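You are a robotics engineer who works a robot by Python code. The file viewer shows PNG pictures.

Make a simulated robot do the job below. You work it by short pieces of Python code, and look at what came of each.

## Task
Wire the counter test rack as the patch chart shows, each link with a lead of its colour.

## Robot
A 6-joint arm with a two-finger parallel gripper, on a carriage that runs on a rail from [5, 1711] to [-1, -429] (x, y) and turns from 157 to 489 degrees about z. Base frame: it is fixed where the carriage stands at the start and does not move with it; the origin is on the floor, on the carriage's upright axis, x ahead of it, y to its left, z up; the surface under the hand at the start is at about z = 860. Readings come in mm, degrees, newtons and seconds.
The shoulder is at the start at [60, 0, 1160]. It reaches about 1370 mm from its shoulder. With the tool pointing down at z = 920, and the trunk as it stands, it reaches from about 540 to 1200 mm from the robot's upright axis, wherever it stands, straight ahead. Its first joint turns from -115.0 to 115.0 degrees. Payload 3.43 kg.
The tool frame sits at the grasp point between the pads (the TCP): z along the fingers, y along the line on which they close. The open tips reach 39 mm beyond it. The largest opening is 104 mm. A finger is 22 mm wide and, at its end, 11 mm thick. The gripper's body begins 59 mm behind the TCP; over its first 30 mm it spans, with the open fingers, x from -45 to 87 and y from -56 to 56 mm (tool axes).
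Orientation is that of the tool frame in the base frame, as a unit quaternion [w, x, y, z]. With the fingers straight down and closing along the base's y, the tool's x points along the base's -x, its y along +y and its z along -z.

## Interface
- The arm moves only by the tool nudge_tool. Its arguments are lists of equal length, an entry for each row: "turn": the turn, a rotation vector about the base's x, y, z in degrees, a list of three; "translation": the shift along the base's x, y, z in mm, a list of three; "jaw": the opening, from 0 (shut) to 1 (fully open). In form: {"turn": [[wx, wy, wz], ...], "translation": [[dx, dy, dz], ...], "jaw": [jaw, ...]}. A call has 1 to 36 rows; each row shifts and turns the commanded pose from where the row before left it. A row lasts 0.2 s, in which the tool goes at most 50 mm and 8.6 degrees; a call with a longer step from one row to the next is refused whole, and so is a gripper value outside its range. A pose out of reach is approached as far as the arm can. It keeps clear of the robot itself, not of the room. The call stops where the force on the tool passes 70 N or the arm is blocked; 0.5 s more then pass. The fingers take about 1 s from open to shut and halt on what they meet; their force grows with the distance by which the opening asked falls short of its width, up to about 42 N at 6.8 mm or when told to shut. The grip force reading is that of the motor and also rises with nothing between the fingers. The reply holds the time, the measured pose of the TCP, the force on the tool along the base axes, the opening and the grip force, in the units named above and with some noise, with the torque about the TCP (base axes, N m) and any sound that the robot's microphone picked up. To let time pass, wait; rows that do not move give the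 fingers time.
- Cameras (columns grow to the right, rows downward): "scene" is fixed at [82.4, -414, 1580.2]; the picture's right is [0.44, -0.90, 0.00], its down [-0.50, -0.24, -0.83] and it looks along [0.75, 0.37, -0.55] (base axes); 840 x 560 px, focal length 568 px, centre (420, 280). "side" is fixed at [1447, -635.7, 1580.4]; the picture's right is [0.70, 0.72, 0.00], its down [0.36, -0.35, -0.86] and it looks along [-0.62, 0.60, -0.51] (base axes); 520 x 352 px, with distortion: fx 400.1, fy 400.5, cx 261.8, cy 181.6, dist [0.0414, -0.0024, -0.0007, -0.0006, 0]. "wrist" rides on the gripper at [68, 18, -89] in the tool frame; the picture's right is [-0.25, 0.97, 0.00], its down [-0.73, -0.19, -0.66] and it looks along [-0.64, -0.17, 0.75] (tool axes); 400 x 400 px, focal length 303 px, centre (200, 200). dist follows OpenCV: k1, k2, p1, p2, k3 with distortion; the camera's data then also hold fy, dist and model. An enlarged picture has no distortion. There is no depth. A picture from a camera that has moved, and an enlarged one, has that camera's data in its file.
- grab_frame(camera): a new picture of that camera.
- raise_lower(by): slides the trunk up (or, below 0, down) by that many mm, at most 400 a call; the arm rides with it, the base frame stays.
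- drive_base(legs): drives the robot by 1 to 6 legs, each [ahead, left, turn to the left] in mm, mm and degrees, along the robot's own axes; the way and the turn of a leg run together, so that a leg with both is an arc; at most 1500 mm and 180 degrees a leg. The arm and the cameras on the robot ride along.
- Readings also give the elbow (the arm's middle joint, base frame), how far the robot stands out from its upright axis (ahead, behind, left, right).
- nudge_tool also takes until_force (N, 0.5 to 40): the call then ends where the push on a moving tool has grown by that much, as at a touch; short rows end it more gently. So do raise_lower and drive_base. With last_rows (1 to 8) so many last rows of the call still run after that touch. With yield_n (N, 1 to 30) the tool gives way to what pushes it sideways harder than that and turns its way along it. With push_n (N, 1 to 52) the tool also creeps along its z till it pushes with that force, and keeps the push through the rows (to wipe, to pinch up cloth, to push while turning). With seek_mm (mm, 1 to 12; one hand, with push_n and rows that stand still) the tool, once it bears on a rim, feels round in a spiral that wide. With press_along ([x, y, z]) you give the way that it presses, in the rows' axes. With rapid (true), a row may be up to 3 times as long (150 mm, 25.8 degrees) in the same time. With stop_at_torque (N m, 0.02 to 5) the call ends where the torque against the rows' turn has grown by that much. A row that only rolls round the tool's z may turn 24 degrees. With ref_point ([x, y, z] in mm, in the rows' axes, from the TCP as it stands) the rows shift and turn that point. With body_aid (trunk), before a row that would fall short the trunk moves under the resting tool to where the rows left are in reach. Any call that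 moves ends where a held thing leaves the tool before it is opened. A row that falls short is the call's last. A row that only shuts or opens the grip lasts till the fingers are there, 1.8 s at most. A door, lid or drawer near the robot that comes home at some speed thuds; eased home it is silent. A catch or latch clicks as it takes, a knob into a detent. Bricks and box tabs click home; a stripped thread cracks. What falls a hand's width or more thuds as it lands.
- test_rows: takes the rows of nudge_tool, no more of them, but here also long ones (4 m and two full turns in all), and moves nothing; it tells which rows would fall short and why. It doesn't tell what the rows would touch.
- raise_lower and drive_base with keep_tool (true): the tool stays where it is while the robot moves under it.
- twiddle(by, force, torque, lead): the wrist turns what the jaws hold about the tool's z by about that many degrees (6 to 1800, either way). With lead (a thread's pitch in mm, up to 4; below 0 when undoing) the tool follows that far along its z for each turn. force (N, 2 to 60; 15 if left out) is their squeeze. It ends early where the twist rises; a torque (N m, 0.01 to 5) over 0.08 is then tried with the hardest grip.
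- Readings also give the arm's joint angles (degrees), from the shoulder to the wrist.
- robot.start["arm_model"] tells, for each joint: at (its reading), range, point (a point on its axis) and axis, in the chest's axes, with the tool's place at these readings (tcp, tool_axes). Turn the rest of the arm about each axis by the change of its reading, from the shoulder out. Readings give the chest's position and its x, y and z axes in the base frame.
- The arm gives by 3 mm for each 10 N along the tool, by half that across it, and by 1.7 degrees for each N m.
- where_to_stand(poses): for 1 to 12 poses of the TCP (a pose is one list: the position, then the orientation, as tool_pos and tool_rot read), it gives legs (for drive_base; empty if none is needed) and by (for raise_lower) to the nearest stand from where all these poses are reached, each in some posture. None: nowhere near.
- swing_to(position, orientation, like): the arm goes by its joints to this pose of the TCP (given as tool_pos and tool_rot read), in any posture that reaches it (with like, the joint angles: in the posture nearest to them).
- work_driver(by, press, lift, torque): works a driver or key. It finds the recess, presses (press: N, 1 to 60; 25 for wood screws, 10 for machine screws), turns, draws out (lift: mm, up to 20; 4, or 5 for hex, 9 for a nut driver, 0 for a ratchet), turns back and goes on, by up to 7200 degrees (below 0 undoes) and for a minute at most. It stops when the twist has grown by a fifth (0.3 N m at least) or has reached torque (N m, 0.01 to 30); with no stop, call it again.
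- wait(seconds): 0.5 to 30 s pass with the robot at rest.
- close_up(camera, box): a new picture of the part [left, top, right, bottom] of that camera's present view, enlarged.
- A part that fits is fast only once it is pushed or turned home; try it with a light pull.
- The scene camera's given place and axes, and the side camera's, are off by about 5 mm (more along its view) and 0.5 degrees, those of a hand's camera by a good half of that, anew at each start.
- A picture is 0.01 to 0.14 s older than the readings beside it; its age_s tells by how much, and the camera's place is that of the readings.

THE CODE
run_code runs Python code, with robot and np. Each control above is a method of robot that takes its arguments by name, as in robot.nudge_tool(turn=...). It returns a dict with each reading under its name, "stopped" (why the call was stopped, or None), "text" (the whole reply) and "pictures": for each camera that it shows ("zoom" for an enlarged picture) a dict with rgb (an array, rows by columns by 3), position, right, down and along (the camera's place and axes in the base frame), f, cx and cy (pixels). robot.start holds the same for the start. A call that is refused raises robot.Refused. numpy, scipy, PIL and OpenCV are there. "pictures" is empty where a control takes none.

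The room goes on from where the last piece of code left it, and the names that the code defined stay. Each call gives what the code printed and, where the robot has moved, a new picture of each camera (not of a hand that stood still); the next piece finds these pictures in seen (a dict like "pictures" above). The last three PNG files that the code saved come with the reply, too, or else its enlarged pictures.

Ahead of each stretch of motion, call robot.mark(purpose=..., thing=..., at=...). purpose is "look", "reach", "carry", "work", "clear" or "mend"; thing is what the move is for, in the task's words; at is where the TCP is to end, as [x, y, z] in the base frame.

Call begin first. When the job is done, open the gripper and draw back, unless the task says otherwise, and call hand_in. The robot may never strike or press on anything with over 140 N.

Request:
begin()

```text
The code runs in /workdir/runs/start0.
time: 0.0
tool_pos: [811.3, -5.3, 1380.6]
tool_rot: [0.0, 0.0, 1.0, -0.001]
wrist_force: [0.3, 0.3, -0.9]
moment: [0.01, 0.02, 0.01]
grip_width: 103.9
grip_force: 0.3
joint angles: [0.4, 24.0, 0.0, 94.1, 0.0, 61.9, -0.4]
elbow: [382.6, 1.1, 1772.4]
trunk travel left (down, up): [-775.0, 215.0]
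robot x, y, heading: [-0.3, -4.4, 0.0]
stands out: [865.0, 247.0, 1942.0, 659.0]
chest position: [-1.0, 0.3, 1158.2]
chest axes: [[1.0, 0.0, 0.0], [0.0, 1.0, 0.0], [0.0, 0.0, 1.0]]
at 0 s; pictures: scene, wrist, side
```

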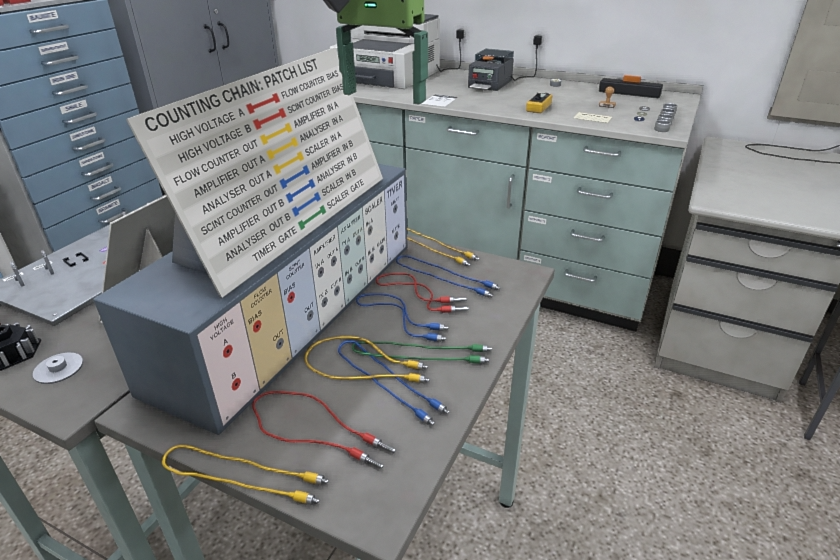

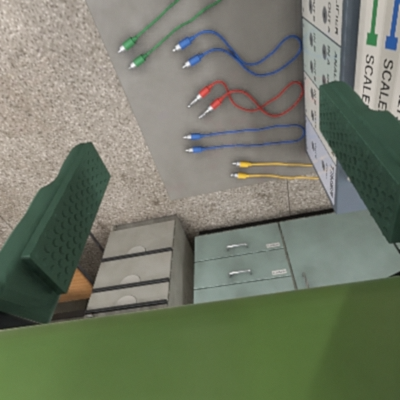

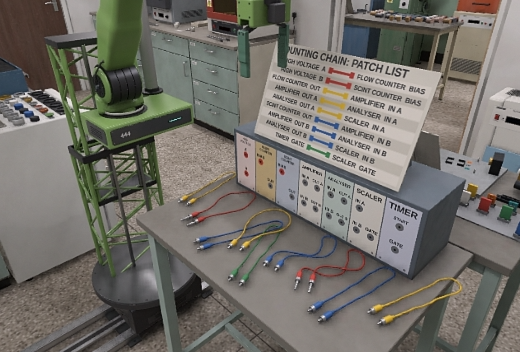

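```python
import json
print({k:v for k,v in robot.start.items() if k not in ('pictures',)})
for k,p in robot.start['pictures'].items():
    print(k,{a:b for a,b in p.items() if a!='rgb'},p['rgb'].shape)
from PIL import Image
def save(p,name):
    Image.fromarray(np.asarray(p['rgb']).astype(np.uint8)).save(name)
r=robot.close_up(camera='scene',box=[120,40,400,300]); z1=r['pictures']['zoom']; print({a:b for a,b in z1.items() if a!='rgb'},z1['rgb'].shape); save(z1,'a.png')
r=robot.close_up(camera='side',box=[230,120,440,290]); z2=r['pictures']['zoom']; save(z2,'b.png')
r=robot.close_up(camera='scene',box=[190,160,420,440]); z3=r['pictures']['zoom']; save(z3,'c.png')
```

```text
{'stopped': None, 'text': 'time: 0.0\ntool_pos: [811.3, -5.3, 1380.6]\ntool_rot: [0.0, 0.0, 1.0, -0.001]\nwrist_force: [0.3, 0.3, -0.9]\nmoment: [0.01, 0.02, 0.01]\ngrip_width: 103.9\ngrip_force: 0.3\njoint angles: [0.4, 24.0, 0.0, 94.1, 0.0, 61.9, -0.4]\nelbow: [382.6, 1.1, 1772.4]\ntrunk travel left (down, up): [-775.0, 215.0]\nrobot x, y, heading: [-0.3, -4.4, 0.0]\nstands out: [865.0, 247.0, 1942.0, 659.0]\nchest position: [-1.0, 0.3, 1158.2]\nchest axes: [[1.0, 0.0, 0.0], [0.0, 1.0, 0.0], [0.0, 0.0, 1.0]]', 'time': 0.0, 'tool_pos': [811.3, -5.3, 1380.6], 'tool_rot': [0.0, 0.0, 1.0, -0.001], 'wrist_force': [0.3, 0.3, -0.9], 'moment': [0.01, 0.02, 0.01], 'grip_width': 103.9, 'grip_force': 0.3, 'joint angles': [0.4, 24.0, 0.0, 94.1, 0.0, 61.9, -0.4], 'elbow': [382.6, 1.1, 1772.4], 'trunk travel left (down, up)': [-775.0, 215.0], 'robot x, y, heading': [-0.3, -4.4, 0.0], 'stands out': [865.0, 247.0, 1942.0, 659.0], 'chest position': [-1.0, 0.3, 1158.2], 'chest axes': [[1.0, 0.0, 0.0], [0.0, 1.0, 0.0], [0.0, 0.0, 1.0]], 'arm_model': {'at': [0.37, 24.05, 0.0, 94.06, -0.01, 61.89, -0.36], 'range': [[-112.0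, 112.0], [-18.0, 155.0], [0.0, 0.0], [2.0, 147.0], [-164.0, 164.0], [-115.0, 115.0], [-172.0, 172.0]], 'point': [[60.0, 0.0, -100.0], [60.0, 0.0, 0.0], [144.3, -0.6, 189.0], [383.5, -2.1, 611.2], [535.2, -3.1, 582.8], [811.1, -4.9, 435.4], [811.1, -4.9, 365.4]], 'axis': [[0.0, 0.0, -1.0], [0.0065, 1.0, 0.0], [0.0, 0.0, 0.0], [0.0065, 1.0, 0.0], [0.882, -0.0057, -0.4712], [0.0064, 1.0, -0.0002], [0.0, -0.0002, -1.0]], 'slides': [False, False, False, False, False, False, False], 'tcp': [811.1, -4.9, 220.9], 'tool_axes': [[-1.0, 0.0, 0.0], [0.0, 1.0, -0.0002], [0.0, -0.0002, -1.0]]}}
scene {'position': array([  82.4, -414. , 1580.2]), 'right': array([ 0.4405, -0.8978,  0.    ]), 'down': array([-0.4977, -0.2442, -0.8323]), 'along': array([ 0.7472,  0.3666, -0.5544]), 'f': 567.5, 'cx': 420.0, 'cy': 280.0, 'age_s': 0.036} (560, 840, 3)
wrist {'position': array([ 742.8,   12.2, 1469.8]), 'right': array([2.524e-01, 9.676e-01, 6.000e-04]), 'down': array([ 0.7297, -0.1908,  0.6566]), 'along': array([ 0.6354, -0.1653, -0.7543]), 'f': 302.7, 'cx': 200.0, 'cy': 200.0, 'age_s': 0.033} (400, 400, 3)
side {'position': array([1447. , -635.7, 1580.4]), 'right': array([0.6988, 0.7153, 0.    ]), 'down': array([ 0.3615, -0.3532, -0.8629]), 'along': array([-0.6172,  0.603 , -0.5054]), 'f': 400.1, 'cx': 261.8, 'cy': 181.6, 'fy': 400.5, 'dist': array([ 0.0414, -0.0024, -0.0007, -0.0006,  0.    ]), 'model': 'radial', 'age_s': 0.041} (352, 520, 3)
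{'position': array([  82.4, -414. , 1580.2]), 'right': array([ 0.4405, -0.8978,  0.    ]), 'down': array([-0.4977, -0.2442, -0.8323]), 'along': array([ 0.7472,  0.3666, -0.5544]), 'f': 1222.4, 'cx': 764.6, 'cy': 516.9, 'age_s': 0.036} (560, 840, 3)
at 0 s; pictures: a.png, b.png, c.png
```

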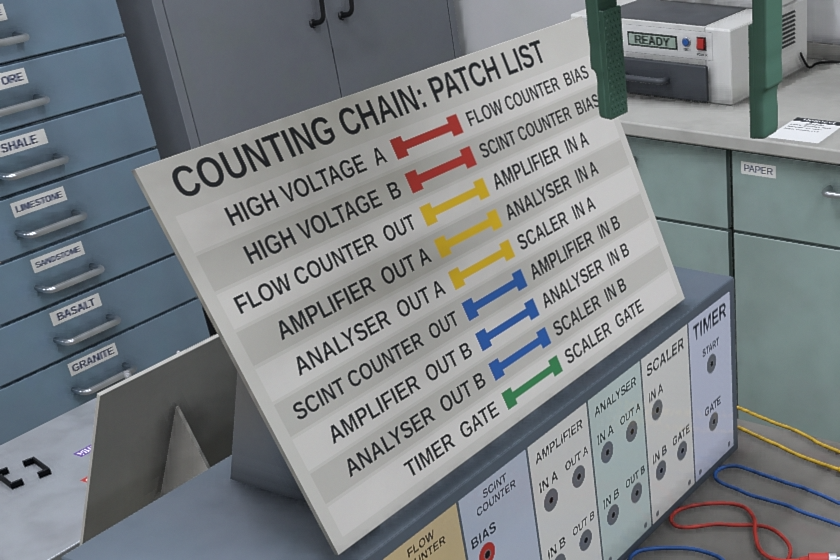

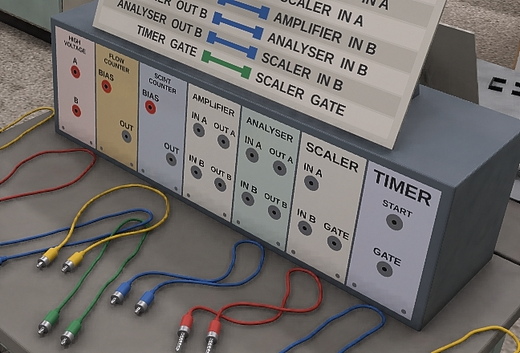

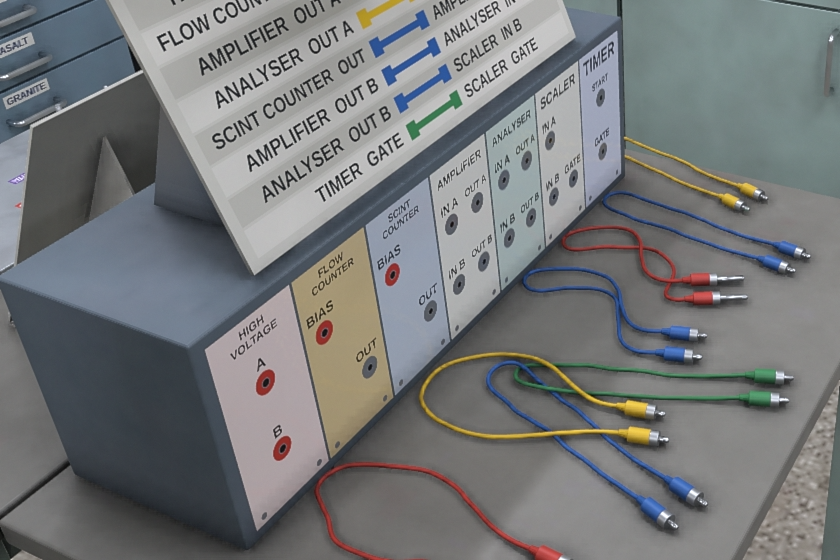

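```python
r=robot.close_up(camera='scene',box=[270,410,410,510]); z1=r['pictures']['zoom']; save(z1,'a.png')
r=robot.close_up(camera='scene',box=[370,335,510,435]); z2=r['pictures']['zoom']; save(z2,'b.png')
r=robot.close_up(camera='scene',box=[380,230,520,330]); z3=r['pictures']['zoom']; save(z3,'c.png')
```

```text
at 0 s; pictures: a.png, b.png, c.png
```

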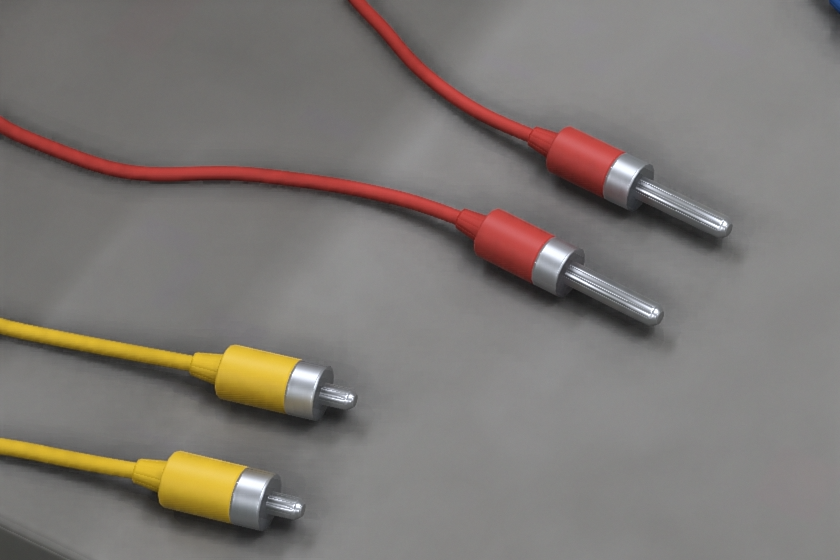

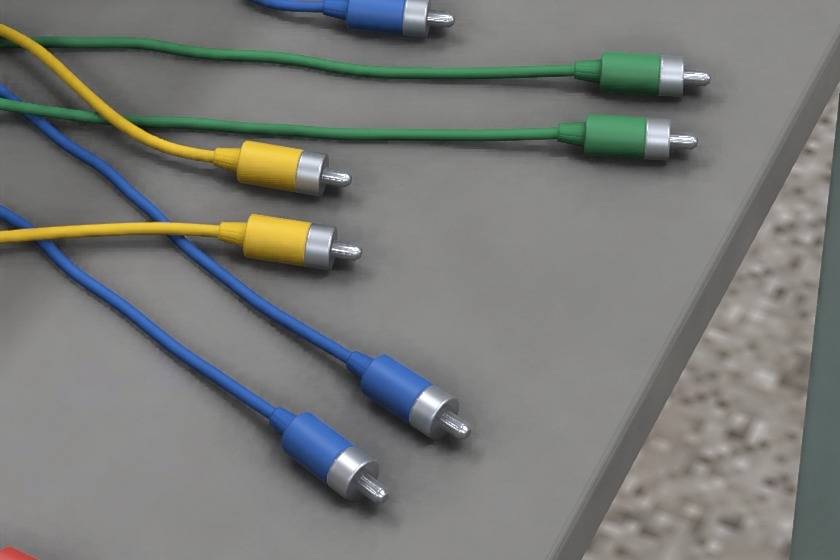

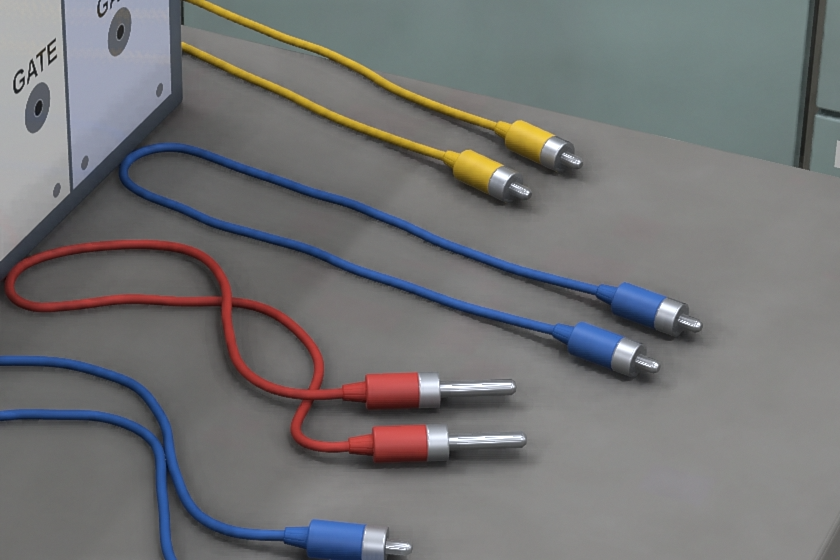

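```python
r=robot.close_up(camera='scene',box=[190,280,330,420]); s1=r['pictures']['zoom']; save(s1,'a.png')
r=robot.close_up(camera='scene',box=[290,180,420,320]); s2=r['pictures']['zoom']; save(s2,'b.png')
r=robot.close_up(camera='side',box=[230,130,330,230]); s3=r['pictures']['zoom']; save(s3,'c.png')
```

```text
at 0 s; pictures: a.png, b.png, c.png
```

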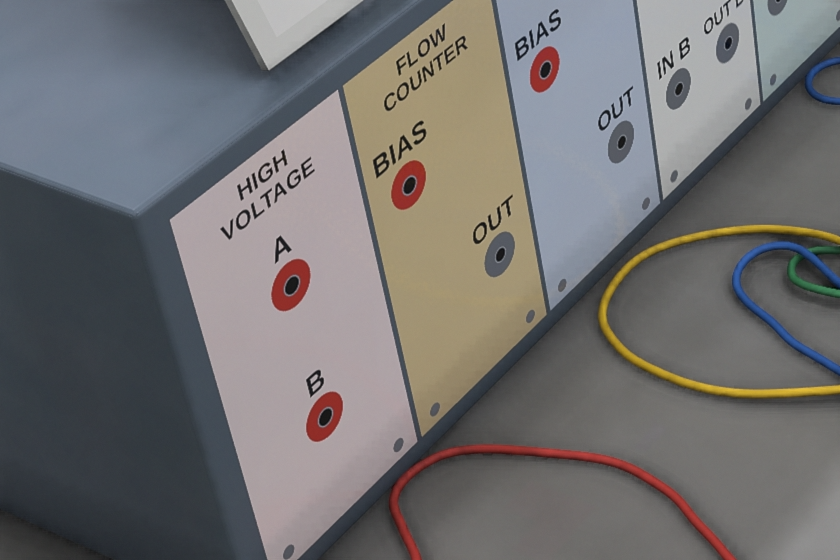

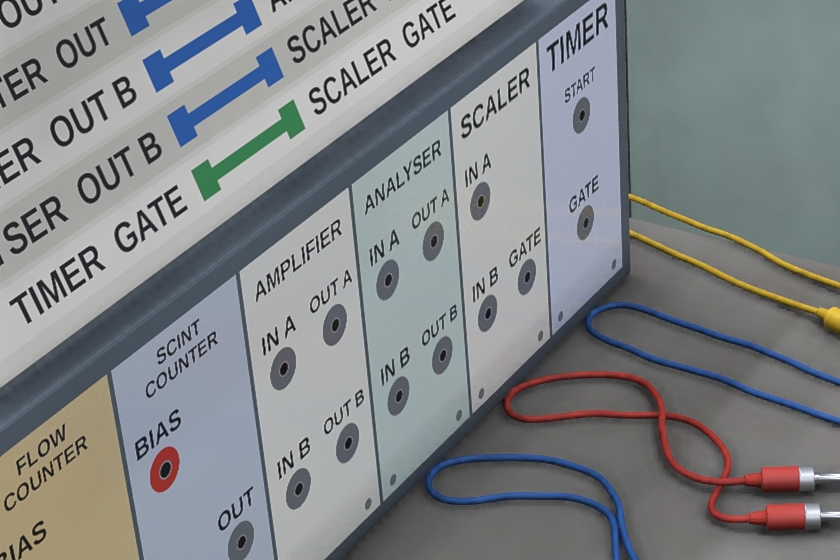

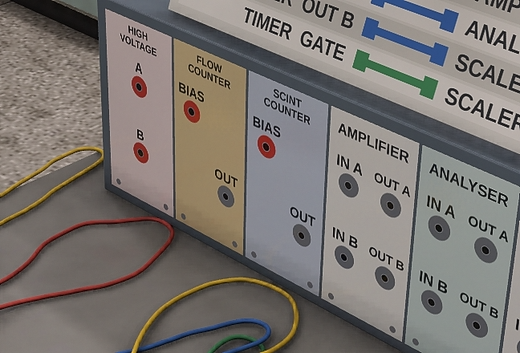

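```python
r=robot.close_up(camera='side',box=[320,170,420,270]); s4=r['pictures']['zoom']; save(s4,'a.png')
r=robot.close_up(camera='side',box=[170,180,290,290]); s5=r['pictures']['zoom']; save(s5,'b.png')
r=robot.close_up(camera='side',box=[255,240,405,335]); s6=r['pictures']['zoom']; save(s6,'c.png')
for s in (s1,s2,s3,s4,s5,s6,z1,z2,z3): print({a:b for a,b in s.items() if a in('f','cx','cy','fy')})
```

```text
{'f': 2270.1, 'cx': 1060.0, 'cy': 0.0}
{'f': 2270.1, 'cx': 680.0, 'cy': 400.0}
{'f': 1414.5, 'cx': 195.7, 'cy': 182.0}
{'f': 1416.8, 'cx': -121.5, 'cy': 40.8}
{'f': 1289.6, 'cx': 362.1, 'cy': 5.0}
{'f': 1393.4, 'cx': 23.6, 'cy': -190.0}
{'f': 3178.1, 'cx': 868.0, 'cy': -728.0}
{'f': 3178.1, 'cx': 308.0, 'cy': -308.0}
{'f': 3178.1, 'cx': 252.0, 'cy': 280.0}
at 0 s; pictures: a.png, b.png, c.png
```

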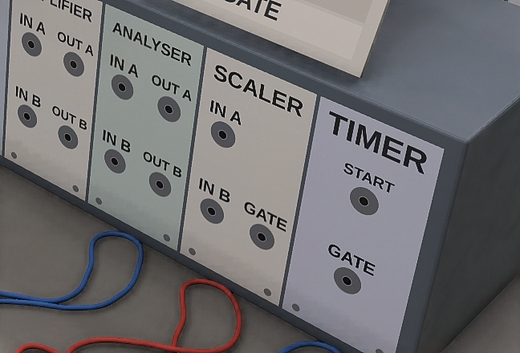

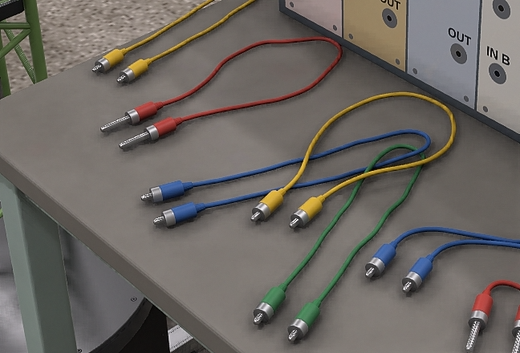

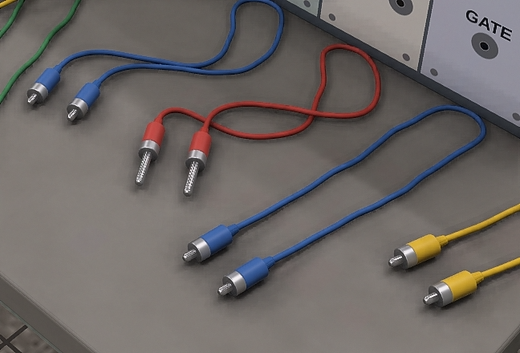

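```python
import cv2
from scipy.spatial.transform import Rotation as Rot
from scipy.optimize import least_squares
def ray(p,u,v):
    d=np.array(p['along'])+np.array(p['right'])*(u-p['cx'])/p['f']+np.array(p['down'])*(v-p['cy'])/p.get('fy',p['f'])
    return np.array(p['position'],float),d/np.linalg.norm(d)
def proj(p,X):
    d=np.asarray(X,float)-p['position']
    z=d@p['along']; x=d@p['right']/z; y=d@p['down']/z
    if 'dist' in p and p['dist'] is not None:
        k1,k2,p1,p2,k3=p['dist']; r2=x*x+y*y; s=1+k1*r2+k2*r2**2+k3*r2**3
        x,y=x*s+2*p1*x*y+p2*(r2+2*x*x), y*s+p1*(r2+2*y*y)+2*p2*x*y
    return np.stack([p['cx']+p['f']*x,p['cy']+p.get('fy',p['f'])*y],-1)
def tri(rays):
    A=np.zeros((3,3));b=np.zeros(3)
    for o,d in rays:
        M=np.eye(3)-np.outer(d,d);A+=M;b+=M@o
    X=np.linalg.solve(A,b)
    return X,[float(np.linalg.norm(np.cross(X-o,d))) for o,d in rays]
def onz(p,u,v,z):
    o,d=ray(p,u,v); return o+d*(z-o[2])/d[2]
S0=dict(HVA=[(s1,291,285),(s3,139,86)],HVB=[(s1,325,416),(s3,141,152)],FBIAS=[(s1,409,185),(s3,192,111)],FOUT=[(s1,500,254),(s3,226,196)],
 SBIAS=[(s1,545,69),(s3,266,147)],SOUT=[(s1,621,142),(s3,302,235)],AINA=[(s2,284,368),(s3,348,185)],AOUTA=[(s2,335,325),(s3,390,205)],
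 AINB=[(s2,299,488),(s3,344,257)],AOUTB=[(s2,348,443),(s3,385,278)],NINA=[(s2,388,280),(s4,122,87)],NOUTA=[(s2,433,241),(s4,169,109)],
 NINB=[(s2,399,396),(s4,115,161)],NOUTB=[(s2,443,355),(s4,160,184)],CINA=[(s2,481,201),(s4,223,134)],CINB=[(s2,487,313),(s4,212,211)],
 CGATE=[(s2,527,277),(s4,262,236)],TSTART=[(s2,582,115),(s4,364,201)],TGATE=[(s2,586,222),(s4,347,280)])
SX={}
for k,v in S0.items():
    X,e=tri([ray(*a) for a in v]); SX[k]=X; print(k,X.round(1),np.round(e,1))
P=np.array(list(SX.values())); c=P.mean(0); U,S,Vt=np.linalg.svd(P-c); print(c,S,Vt)
```

```text
HVA [560.9 157.1 990.2] [1.5 1.5]
HVB [561.5 157.  919.5] [1.2 1.2]
FBIAS [631.7 157.2 990. ] [1.3 1.3]
FOUT [676.3 156.7 919.5] [1.1 1.1]
SBIAS [724.3 156.6 990.1] [1.7 1.7]
SOUT [769.  156.7 919.4] [0.9 0.9]
AINA [816.8 156.3 990.7] [1.3 1.3]
AOUTA [860.9 156.4 990.4] [1.3 1.3]
AINB [817.5 156.1 919.9] [1.1 1.1]
AOUTB [861.7 156.3 919.6] [0.9 0.9]
NINA [909.5 156.5 990.3] [1.2 1.2]
NOUTA [953.8 156.7 990.3] [1.2 1.2]
NINB [910.1 156.2 919.7] [0.8 0.8]
NOUTB [954.3 156.  920. ] [0.7 0.7]
CINA [1002.4  156.3  990.7] [0.8 0.8]
CINB [1002.7  156.5  919.7] [0.9 0.9]
CGATE [1046.8  156.1  920.1] [0.5 0.5]
TSTART [1117.2  156.2  990.6] [0.9 0.9]
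TGATE [1117.4  155.6  920.5] [0.6 0.6]
[857.61472007 156.44048925 953.22375518] [724.88049992 153.0688121    0.92812024] [[ 0.99982858 -0.00183546 -0.01842387]
 [-0.01842881 -0.00271417 -0.99982649]
 [-0.00178514 -0.99999463  0.00274753]]
at 0 s; pictures: none, as the robot has not moved
```

```python
PL=dict(
Y1a=[((z1,303,511),(s5,94,69)),((z1,135,470),(s5,129,48))],
Y1b=[((z1,356,402),(s5,118,80)),((z1,192,364),(s5,153,59))],
R1a=[((z1,662,319),(s5,101,130)),((z1,458,217),(s5,165,103))],
R1b=[((z1,730,231),(s5,120,147)),((z1,531,135),(s5,184,119))],
B1a=[((z2,386,497),(s5,141,198)),((z2,275,414),(s5,192,184))],
B1b=[((z2,469,433),(s5,154,222)),((z2,351,358),(s5,205,206))],
Y2a=[((z2,361,254),(s5,252,219)),((z2,221,230),(s5,285,189))],
Y2b=[((z2,351,180),(s5,291,226)),((z2,215,156),(s5,324,196))],
Ga=[((z2,697,142),(s5,255,322)),((z2,560,132),(s5,284,285))],
Gb=[((z2,710,79),(s5,291,340)),((z2,576,70),(s5,318,299))],
R2a=[((z3,526,440),(s6,139,184)),((z3,350,445),(s6,160,117))],
R2b=[((z3,515,386),(s6,188,193)),((z3,343,393),(s6,207,124))],
B3a=[((z3,658,368),(s6,184,258)),((z3,554,330),(s6,238,226))],
B3b=[((z3,702,327),(s6,220,292)),((z3,598,291),(s6,275,259))],
Y3a=[((z3,530,194),(s6,389,263)),((z3,446,157),(s6,448,238))],
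Y3b=[((z3,582,164),(s6,425,300)),((z3,498,127),(s6,484,274))],
)
for k,v in PL.items():
    T,e1=tri([ray(*a) for a in v[0]]); B,e2=tri([ray(*a) for a in v[1]])
    d=T-B
    print(k,T.round(1),B.round(1),np.round(e1[0],1),np.round(e2[0],1),'len',np.linalg.norm(d).round(1),'ang',np.degrees(np.arctan2(d[1],d[0])).round(1))
def topview(p,z,x0,x1,y0,y1,s):
    xs=np.arange(x0,x1,1/s); ys=np.arange(y1,y0,-1/s)
    X,Y=np.meshgrid(xs,ys); W=np.stack([X,Y,np.full_like(X,z)],-1)
    uv=proj(p,W).astype(np.float32)
    return cv2.remap(np.asarray(p['rgb']).astype(np.uint8),uv[...,0]-.5,uv[...,1]-.5,cv2.INTER_CUBIC)
r=robot.close_up(camera='scene',box=[150,220,550,520]); zz=r['pictures']['zoom']
im=topview(zz,863,380,1400,-250,300,1.3)
for x in range(400,1400,100):
    cv2.line(im,(int((x-380)*1.3),0),(int((x-380)*1.3),im.shape[0]),(255,255,255),1); cv2.putText(im,str(x),(int((x-380)*1.3)+2,12),0,.45,(255,255,0),1)
for y in range(-200,300,100):
    cv2.line(im,(0,int((300-y)*1.3)),(im.shape[1],int((300-y)*1.3)),(255,255,255),1); cv2.putText(im,str(y),(2,int((300-y)*1.3)-2),0,.45,(255,255,0),1)
Image.fromarray(im).save('a.png')
r=robot.close_up(camera='side',box=[130,160,490,352]); zs=r['pictures']['zoom']
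im=topview(zs,863,380,1400,-250,300,1.3)
for x in range(400,1400,100):
    cv2.line(im,(int((x-380)*1.3),0),(int((x-380)*1.3),im.shape[0]),(255,255,255),1); cv2.putText(im,str(x),(int((x-380)*1.3)+2,12),0,.45,(255,255,0),1)
for y in range(-200,300,100):
    cv2.line(im,(0,int((300-y)*1.3)),(im.shape[1],int((300-y)*1.3)),(255,255,255),1); cv2.putText(im,str(y),(2,int((300-y)*1.3)-2),0,.45,(255,255,0),1)
Image.fromarray(im).save('b.png')
```

```text
Y1a [470.4 -62.2 861.6] [462.1 -14.3 860.9] 0.6 0.6 len 48.7 ang -80.2
Y1b [504.  -56.2 861.5] [495.8  -8.  860.3] 0.8 0.2 len 48.9 ang -80.4
R1a [ 563.1 -116.6  861.3] [568.8 -46.8 860.7] 1.3 0.4 len 70.1 ang -94.7
R1b [ 597.6 -119.2  861.1] [603.3 -49.9 860.8] 1.3 0.5 len 69.5 ang -94.7
B1a [ 674.2 -150.5  862.7] [ 689.4 -106.1  862.4] 1.5 1.4 len 46.9 ang -109.0
B1b [ 708.3 -161.9  862.6] [ 721.1 -116.6  861.9] 1.2 1.4 len 47.1 ang -105.8
Y2a [763.8 -99.5 862.4] [753.6 -53.4 863. ] 1.0 0.3 len 47.1 ang -77.6
Y2b [793.9 -81.5 862.3] [784.6 -35.1 862.7] 1.0 0.3 len 47.3 ang -78.6
Ga [ 860.8 -178.1  863.4] [ 845.4 -134.8  863.4] 1.0 0.8 len 46.0 ang -70.4
Gb [ 894.1 -170.5  862.7] [ 877.  -127.3  864.1] 0.8 0.3 len 46.5 ang -68.4
R2a [996.5 -81.8 862.5] [963.7 -22.7 863.8] 1.0 0.2 len 67.6 ang -60.9
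R2b [1026.4  -64.8  863.3] [993.2  -5.4 864.3] 0.7 1.2 len 68.0 ang -60.8
B3a [1061.7 -110.8  863.5] [1069.2  -63.9  863.1] 1.0 0.5 len 47.5 ang -99.1
B3b [1096.  -116.5  863.8] [1103.8  -69.1  862.7] 0.6 0.2 len 48.0 ang -99.3
Y3a [1158.3  -18.   863.5] [1173.6   28.   862.2] 1.0 0.3 len 48.6 ang -108.4
Y3b [1191.1  -28.4  863.7] [1206.3   17.3  862.6] 0.3 0.3 len 48.2 ang -108.4
at 0 s; pictures: a.png, b.png
```

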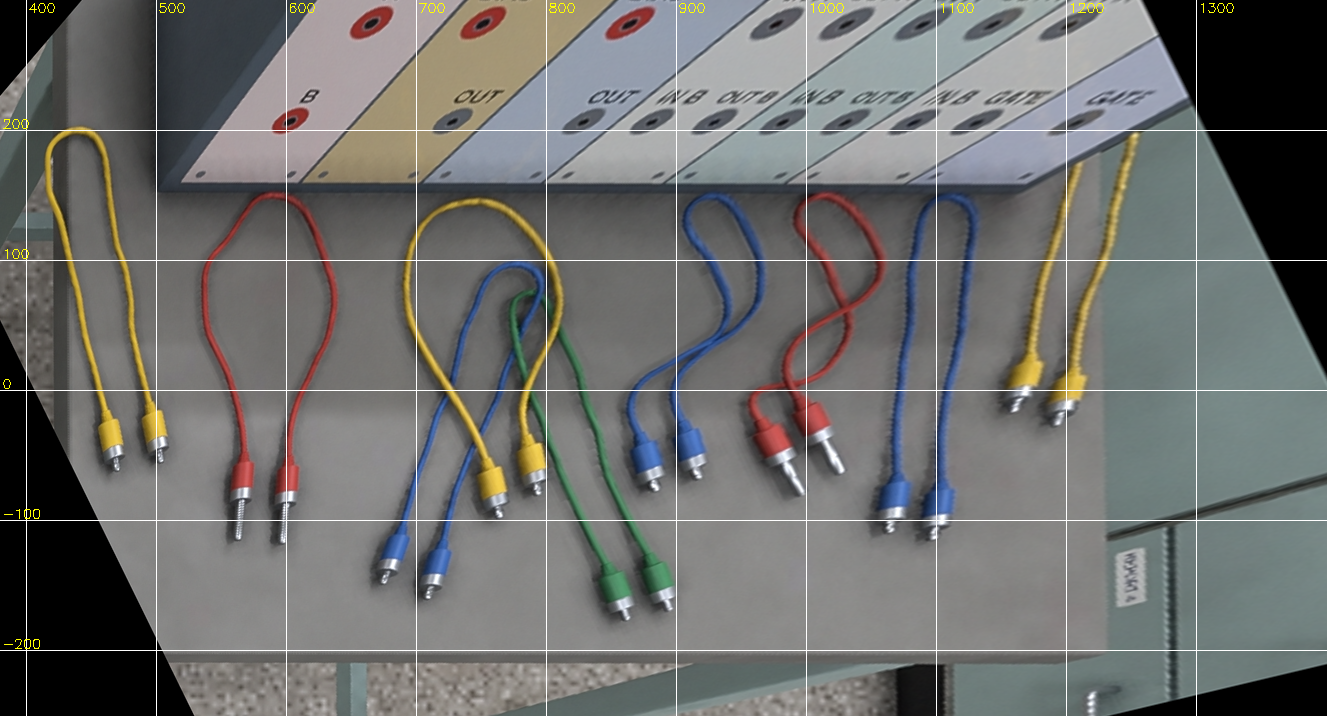

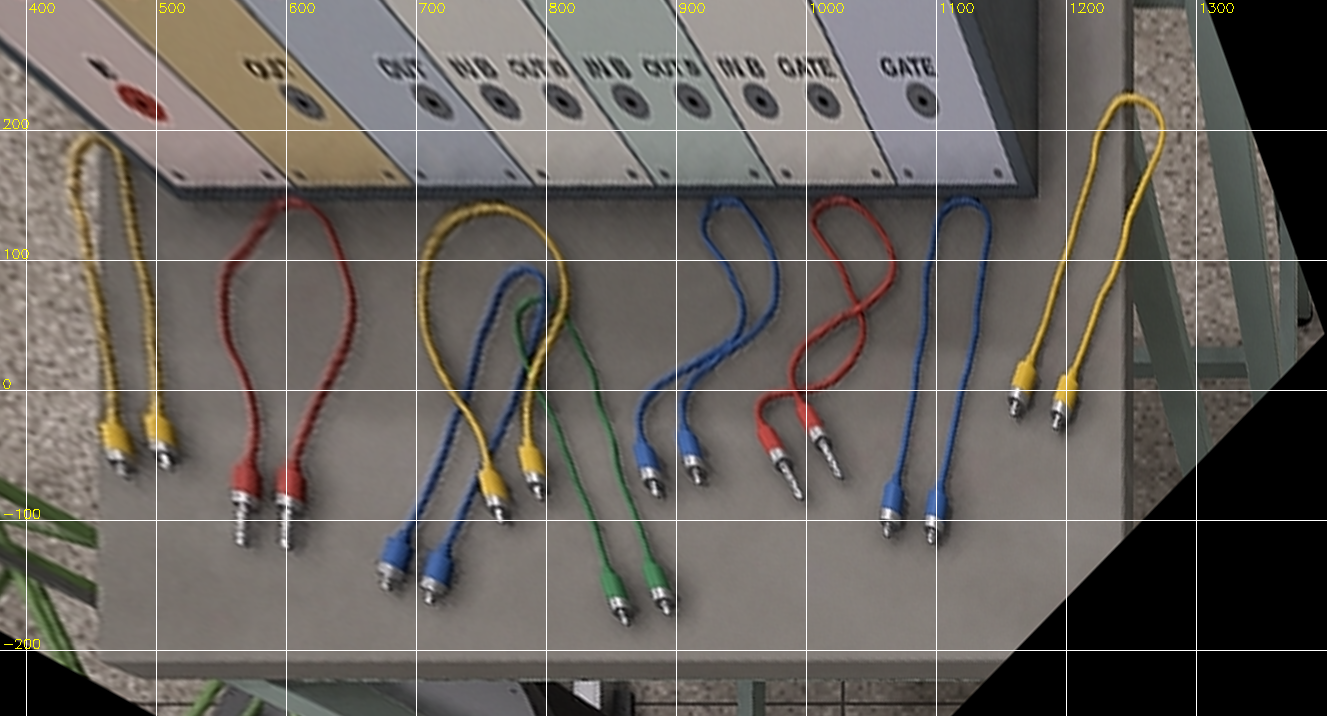

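```python
r=robot.close_up(camera='scene',box=[300,320,420,400]); save(r['pictures']['zoom'],'a.png')
r=robot.close_up(camera='scene',box=[300,0,480,120]); g1=r['pictures']['zoom']; save(g1,'b.png')
r=robot.close_up(camera='side',box=[200,0,330,88]); g2=r['pictures']['zoom']; save(g2,'c.png')
sc=robot.start['pictures']['scene']; sd=robot.start['pictures']['side']
for n,a,b in [('chart BL',(221,297),(254,132)),('chart BR',(383,179),(398,191)),('rack TL',(195,333),(235,129)),('rack TR',(406,167),(427,216)),('chartTR',(337,48),(440,72))]:
    print(n,tri([ray(sc,*a),ray(sd,*b)]))
```

```text
chart BL (array([ 585.77600614,  172.30417739, 1073.79042363]), [1.935986787212689, 1.935986787212273])
chart BR (array([1089.79208949,  171.23135882, 1073.62519642]), [0.6270264487278022, 0.6270264487280058])
rack TL (array([ 510.97346512,  155.87282785, 1064.87473275]), [0.38946810060974213, 0.38946810060990716])
rack TR (array([1178.27327574,  155.08657686, 1062.90667519]), [8.73586400775324, 8.735864007753182])
chartTR (array([1088.40316846,  265.12581451, 1339.57455222]), [2.5306088979620602, 2.530608897962267])
at 0 s; pictures: a.png, b.png, c.png
```

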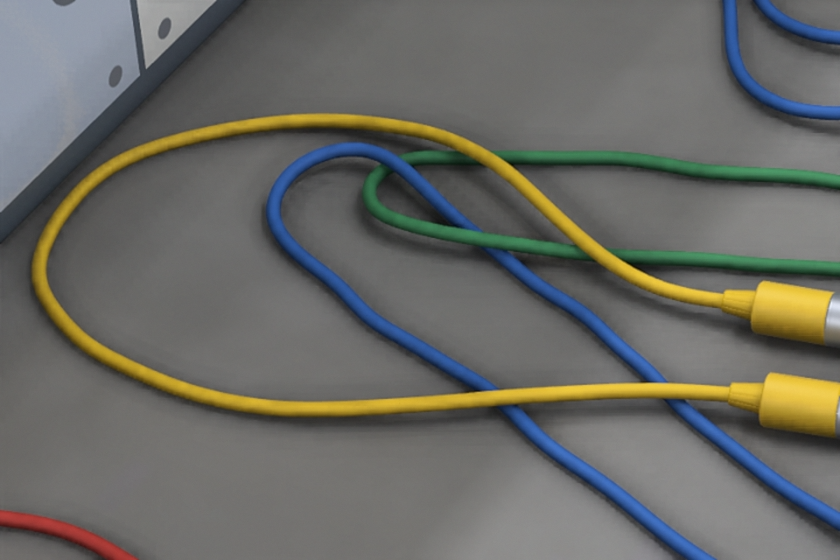

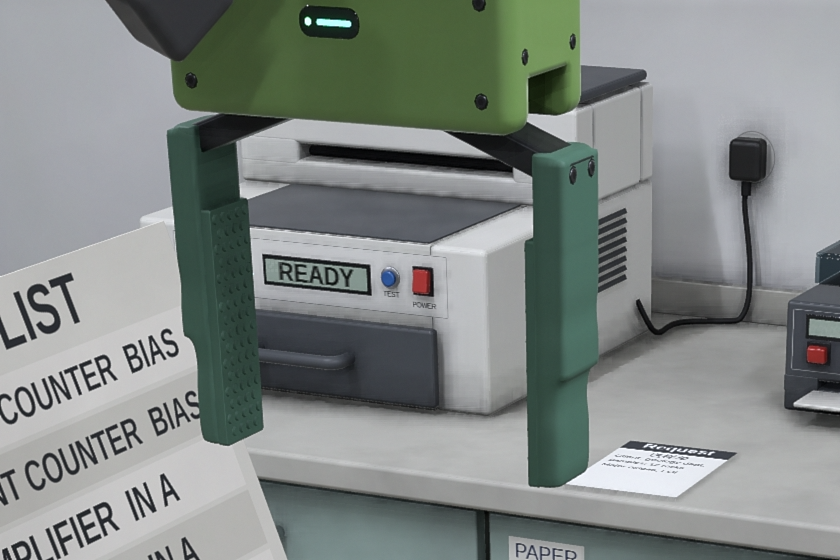

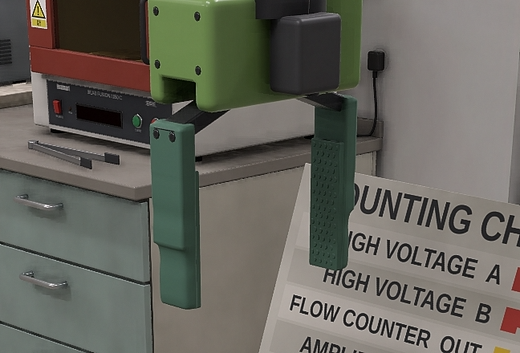

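```python
W0=robot.start['pictures']['wrist']
def cam_now(name):
    return robot.grab_frame(camera=name)['pictures'][name]
FULL={'scene':(840,560),'side':(520,352),'wrist':(400,400)}
def zoom_at(name,X,half=None,cam=None):
    if cam is None: cam={'scene':sc,'side':sd}.get(name) or cam_now('wrist')
    u,v=proj(cam,np.array(X,float)); Wd,H=FULL[name]
    hw=half or Wd/12; hh=hw*H/Wd
    l=min(max(u-hw,0),Wd-2*hw); t=min(max(v-hh,0),H-2*hh)
    p=robot.close_up(camera=name,box=[int(round(l)),int(round(t)),int(round(l+2*hw)),int(round(t+2*hh))])['pictures']['zoom']
    p=dict(p); p['name']=name; return p
def basis(a):
    a=a/np.linalg.norm(a); e=np.cross(a,[0,0,1.]) if abs(a[2])<.9 else np.cross(a,[1.,0,0]); e/=np.linalg.norm(e); return a,e,np.cross(a,e)
TH=np.linspace(0,2*np.pi,48,endpoint=False)
def circ(O,a,s,r):
    a,e,f=basis(a); return O+a*s+r*(np.cos(TH)[:,None]*e+np.sin(TH)[:,None]*f)
def crop(p,X,rad_mm,scale=1):
    uv=proj(p,np.array(X,float)); d=(np.array(X)-p['position'])@p['along']; r=int(rad_mm*p['f']/d)
    im=np.asarray(p['rgb']).astype(np.uint8); H,Wd=im.shape[:2]
    l=max(int(uv[0])-r,0); t=max(int(uv[1])-r,0); q=dict(p); q['rgb']=im[t:min(int(uv[1])+r,H),l:min(int(uv[0])+r,Wd)].copy(); q['cx']=p['cx']-l; q['cy']=p['cy']-t
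    if scale!=1:
        q['rgb']=cv2.resize(q['rgb'],None,fx=scale,fy=scale,interpolation=cv2.INTER_CUBIC); q['cx']*=scale; q['cy']*=scale; q['f']=p['f']*scale
        if 'fy' in q: q['fy']=p['fy']*scale
    return q
def hstack(ims,h=None):
    h=h or max(i.shape[0] for i in ims)
    return np.hstack([np.pad(i,((0,h-i.shape[0]),(0,4),(0,0))) for i in ims])
def vstack(ims):
    w=max(i.shape[1] for i in ims)
    return np.vstack([np.pad(i,((0,4),(0,w-i.shape[1]),(0,0))) for i in ims])
# side-on rectified views for dimensions
def rect(p,O,a,s0,s1,w,k=12):
    a=a/np.linalg.norm(a); v=O-p['position']; e=np.cross(a,v); e/=np.linalg.norm(e)
    S,T=np.meshgrid(np.arange(s0,s1,1/k),np.arange(-w,w,1/k))
    uv=proj(p,O+S[...,None]*a+T[...,None]*e).astype(np.float32)
    im=cv2.remap(np.asarray(p['rgb']).astype(np.uint8),uv[...,0]-.5,uv[...,1]-.5,cv2.INTER_CUBIC)
    for s in range(int(s0),int(s1)):
        cv2.line(im,(int((s-s0)*k),0),(int((s-s0)*k),14 if s%5==0 else 6),(255,255,255),1)
        if s%10==0: cv2.putText(im,str(s),(int((s-s0)*k)-8,28),0,.45,(255,255,255),1)
    for t in range(-w,w): cv2.line(im,(0,int((t+w)*k)),(14 if t%5==0 else 6,int((t+w)*k)),(255,255,255),1)
    return im
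ims=[]
for k in ['Ga','R2a','Y1b']:
    v=PL[k]; T,_=tri([ray(*a) for a in v[0]]); B,_=tri([ray(*a) for a in v[1]])
    p=zoom_at('scene',(T+B)/2); T=onz(v[0][0][0],*v[0][0][1:],862.5); B=onz(v[1][0][0],*v[1][0][1:],862.5)
    ims.append(rect(p,T,T-B,-75,5,12))
    print(k,np.degrees(np.arccos((T-B)@(T-p['position'])/np.linalg.norm(T-B)/np.linalg.norm(T-p['position']))))
Image.fromarray(vstack(ims)).save('a.png')
wz=robot.close_up(camera='wrist',box=[110,10,270,190])['pictures']['zoom']; save(wz,'b.png'); print(wz['rgb'].shape)
```

```text
Ga 87.77982409464273
R2a 82.89658176111783
Y1b 107.19153333004782
(400, 400, 3)
at 0 s; pictures: a.png, b.png
```

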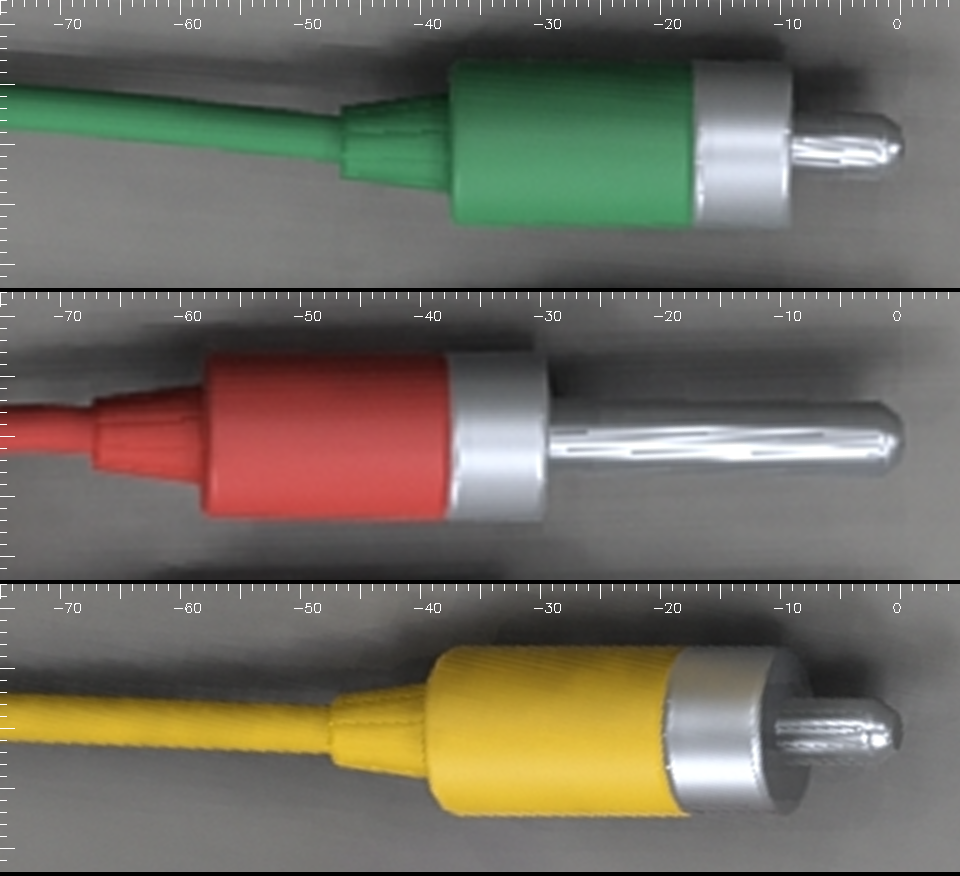

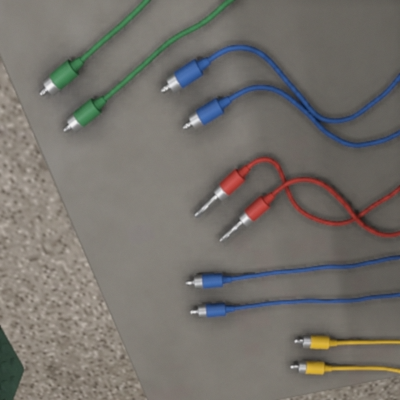

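```python
from scipy.ndimage import gaussian_filter, map_coordinates
from scipy.optimize import minimize
ND=np.stack([np.cos(np.linspace(0,2*np.pi,72,endpoint=False)),np.sin(np.linspace(0,2*np.pi,72,endpoint=False))],1)
from scipy.spatial import ConvexHull
def sdf_hull(uv,G):
    e=ConvexHull(uv).equations
    return (G@e[:,:2].T.astype(np.float32)+e[:,2].astype(np.float32)).max(1)
def chroma(im,col):
    f=im.astype(np.float32); R,G,B=f[...,0],f[...,1],f[...,2]
    return {'B':B-R,'R':R-G,'Y':(R+G)/2-B,'G':G-R}[col]/(f.max(-1)+25)
def dirv(ph,el=0): 
    ph=np.radians(ph); el=np.radians(el); return np.array([np.cos(ph)*np.cos(el),np.sin(ph)*np.cos(el),np.sin(el)])
def prep(p,C,col,rad=27,ppm=2.5):
    d=(C-p['position'])@p['along']; q=crop(p,C,rad); s=ppm/(q['f']/d)
    h,w=q['rgb'].shape[:2]; w2,h2=int(round(w*s)),int(round(h*s))
    im=cv2.resize(q['rgb'],(w2,h2),interpolation=cv2.INTER_AREA if s<1 else cv2.INTER_CUBIC)
    q=dict(q); q['rgb']=im; q['cx']*=w2/w; q['cy']*=h2/h; q['fy']=q['f']*h2/h; q['f']*=w2/w
    c=chroma(im,col); v,u=np.mgrid[0:h2,0:w2]; q['G']=np.stack([u.ravel()+.5,v.ravel()+.5],1).astype(np.float32)
    hi=np.percentile(c,93); lo=np.percentile(c,30); q['c']=np.clip(((c-lo)/(hi-lo)-.15)/.7,0,1).ravel(); return q
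def pmask(q,C,a,soft=1.0):
    # C = centre of coloured body (18 mm behind the collar face)
    G=q['G']
    b=sdf_hull(proj(q,np.vstack([circ(C,a,-9,7),circ(C,a,-10,6.2),circ(C,a,10,7)])),G)
    r=sdf_hull(proj(q,np.vstack([circ(C,a,-19,2.9),circ(C,a,-10,4.1)])),G)
    s=np.minimum(b,r)
    if (q['position']-(C+10*a))@a>0:
        k=sdf_hull(proj(q,np.vstack([circ(C,a,10,7),circ(C,a,18,7)])),G)
        m=1/(1+np.exp(np.clip(s/soft*2,-30,30)))*(1/(1+np.exp(np.clip(-k/soft*2,-30,30)))) if False else None
        kk=sdf_hull(proj(q,np.vstack([circ(C,a,10,7),circ(C,a,40,7)])),G); s=np.maximum(s,-kk)
    return 1/(1+np.exp(np.clip(s/soft*2,-30,30)))
def fit_plug(pics,C0,ph0,col,z=None,el0=0,free_el=False,ray_only=False):
    C=np.array(C0,float); ph=ph0; el=el0
    qs=[prep(p,C,col) for p in pics]
    if ray_only: _,e1,e2=basis(C-pics[0]['position']); B=np.array([e1,e2])
    elif z is not None: C[2]=z; B=np.eye(3)[:2]
    else: B=np.eye(3)
    n=len(B)
    for soft,grow in((4,9),(1.5,3.5),(1.0,2.5)):
        a=dirv(ph,el); ws=[]
        for q in qs:
            ws.append(sdf_hull(proj(q,np.vstack([circ(C,a,-16+0*grow,5+grow),circ(C,a,-9,7+grow),circ(C,a,12+grow,7+grow)])),q['G'])<0)
        q2=[dict(q,G=q['G'][w],c=q['c'][w]) for q,w in zip(qs,ws)]
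        def f(x):
            a=dirv(ph+x[n]*3,el+(x[n+1]*3 if free_el else 0)); return np.concatenate([pmask(q,C+x[:n]@B,a,soft)-q['c'] for q in q2])
        r=least_squares(f,np.ones(n+1+free_el)*1e-3+0,diff_step=None,jac=lambda x:np.stack([(f(x+.1*e)-f(x-.1*e))/.2 for e in np.eye(len(x))],1),max_nfev=15,x_scale=1.0,method='lm')
        C=C+r.x[:n]@B; ph+=r.x[n]*3
        if free_el: el+=r.x[n+1]*3
    return C,ph,el,float(np.sqrt(np.mean(r.fun**2)))
def draw_plug(q,C,a,pin=9.5,col=(255,255,255)):
    im=q['rgb']
    for pts in (np.vstack([circ(C,a,-10,7),circ(C,a,10,7)]),np.vstack([circ(C,a,10,7),circ(C,a,18,7)]),np.vstack([circ(C,a,18,2.8),circ(C,a,18+pin-2,2.8),circ(C,a,18+pin,1)]),np.vstack([circ(C,a,-19,3),circ(C,a,-10,4)])):
        uv=proj(q,pts); h=uv[ConvexHull(uv).vertices]
        cv2.polylines(im,[np.round((h-.5)*16).astype(np.int32)],True,col,1,cv2.LINE_AA,4)
    return im
def view(p,X,rad,px=260):
    d=(np.array(X)-p['position'])@p['along']; return crop(p,X,rad,px/(2*rad*p['f']/d))
def fit_sock(p,X0,R=12.5):
    X=np.array(X0,float); g=np.asarray(p['rgb']).astype(np.float32)
    s=np.arange(-R,R+.01,.25); A,Bz=np.meshgrid(s,s); m=A**2+Bz**2<R*R; off=np.stack([A[m],0*A[m],Bz[m]],1)
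    def samp(P):
        uv=proj(p,P)-.5; return np.stack([map_coordinates(g[...,k],[uv[:,1],uv[:,0]],order=1,mode='nearest') for k in range(3)],1)
    # coarse: darkest blob
    s2=np.arange(-11,11.01,.5); A2,B2=np.meshgrid(s2,s2); v=samp(X+np.stack([A2.ravel(),0*A2.ravel(),B2.ravel()],1)).max(1).reshape(A2.shape)
    v=gaussian_filter(v,5,mode='nearest'); i=np.unravel_index(v.argmin(),v.shape); X=X+[A2[i],0,B2[i]]
    def f(x):
        c=X+[x[0],0,x[1]]; return (samp(c+off)-samp(c-off)).ravel()
    r=least_squares(f,[0.,0.],jac=lambda x:np.stack([(f(x+.15*e)-f(x-.15*e))/.3 for e in np.eye(2)],1),method='lm')
    return X+[r.x[0],0,r.x[1]],float(np.sqrt(np.mean(r.fun**2)))
PIN={'R':30.,'Y':9.5,'B':9.5,'G':9.5}
plug={}
for k,v in PL.items():
    T,_=tri([ray(*a) for a in v[0]]); B,_=tri([ray(*a) for a in v[1]]); d=(T-B); ph=np.degrees(np.arctan2(d[1],d[0])); plug[k]=[B+dirv(ph)*19,ph]
plug['B2a']=[np.array([876,-46,863.]),-80]; plug['B2b']=[np.array([910,-40,863.]),-80]
OBS=[]  # (camera, tool pose or None, feature, unit ray in camera axes)
def camvec(p,X):
    d=np.array(X)-p['position']; d=np.array([d@p['right'],d@p['down'],d@p['along']]); return d/np.linalg.norm(d)
def pose_of(r): return np.array(r['tool_pos'],float),Rot.from_quat(np.roll(r['tool_rot'],-1)).as_matrix()
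def camframe(p): return np.array(p['position'],float),np.stack([p['right'],p['down'],p['along']],1)
import time; t0=time.time()
ims=[]
for k,(C,ph) in plug.items():
    row=[]
    for nm in ('scene','side','wrist'):
        if nm=='wrist':
            u,v=proj(W0,C)
            if not(15<u<385 and 15<v<385): continue
        p=zoom_at(nm,C,cam=W0 if nm=='wrist' else None)
        C2,ph2,_,e=fit_plug([p],C,ph,k[0],ray_only=True)
        OBS.append((nm,camframe(p) if nm=='wrist' else None,k+'_0',camvec(p,C2)))
        print(k,nm,(C2-C).round(1),round(ph2,1),round(e,2))
        if k in('B2a','B2b','R2a','Y3a'): q=view(p,C,32); row.append(draw_plug(q,C2,dirv(ph2),PIN[k[0]]))
    if row: ims.append(hstack(row))
Image.fromarray(vstack(ims)).save('a.png'); print(time.time()-t0)
```

```text
Y1a scene [ 0.6 -1.1 -0.3] -78.3 0.07
Y1a side [-0.9 -3.5 -1.8] -81.1 0.08
Y1b scene [ 0.9 -0.7  0.1] -78.2 0.07
Y1b side [-1.2 -3.1 -1.1] -80.8 0.08
R1a scene [ 0.4 -0.7 -0.1] -93.9 0.05
R1a side [-1.4 -3.5 -1. ] -95.0 0.07
R1b scene [ 0.4 -0.4  0.1] -93.9 0.05
R1b side [-1.5 -3.1 -0.6] -95.2 0.07
B1a scene [0.1 0.9 0.4] -109.2 0.06
B1a side [-0.  -1.6 -1.1] -110.4 0.07
B1b scene [0.2 0.7 0.4] -105.3 0.06
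B1b side [-0.9 -2.  -0.5] -106.7 0.07
Y2a scene [0.1 0.1 0.2] -76.1 0.05
Y2a side [-0.  -2.  -1.5] -78.1 0.1
Y2b scene [ 0.2 -0.   0.2] -77.8 0.05
Y2b side [-0.3 -2.1 -1.4] -79.6 0.09
Ga scene [0.  1.3 0.5] -69.0 0.05
Ga side [ 0.2 -1.2 -1. ] -70.9 0.09
Ga wrist [ 1.5  2.2 -0.3] -70.2 0.05
Gb scene [-0.1  0.6  0.1] -69.2 0.05
Gb side [ 0.5 -1.6 -1.5] -70.7 0.09
Gb wrist [ 1.5  1.9 -0.1] -70.1 0.05
R2a scene [-0.2  0.2 -0.1] -60.1 0.04
R2a side [ 0.4 -1.7 -1.6] -61.7 0.12
R2a wrist [1.8 1.2 0.6] -61.2 0.05
R2b scene [-0.1 -0.8 -0.5] -60.7 0.04
R2b side [ 0.5 -2.2 -2.2] -61.4 0.12
R2b wrist [1.9 0.5 0.8] -61.4 0.05
B3a scene [ 0.5 -0.4  0.5] -98.0 0.05
B3a side [-0.6 -1.9 -1.2] -99.7 0.08
B3a wrist [1.5 0.5 0.7] -98.7 0.04
B3b scene [ 0.4 -0.4  0.4] -98.1 0.05
B3b side [-1.4 -2.1 -1. ] -99.5 0.07
B3b wrist [1.1 0.2 0.6] -98.8 0.05
Y3a scene [ 0.4 -0.5  0.3] -106.6 0.06
Y3a side [-1.2 -1.5 -0.9] -108.8 0.07
Y3a wrist [ 1.7 -0.   1.2] -107.6 0.06
Y3b scene [ 0.2 -0.5  0. ] -106.5 0.06
Y3b side [-1.1 -1.6 -1. ] -108.7 0.08
Y3b wrist [1.4 0.2 1. ] -107.7 0.05
B2a scene [ 1.7 -5.2 -0.8] -73.2 0.04
B2a side [-1.5 -5.8 -3.6] -75.3 0.1
B2a wrist [ 2.2 -5.   1. ] -74.2 0.04
B2b scene [ 0.4 -2.1 -0.6] -73.3 0.05
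B2b side [-1.4 -3.7 -2. ] -75.1 0.1
B2b wrist [ 1.2 -1.8  0.5] -74.2 0.05
114.15504932403564
at 0 s; pictures: a.png
```

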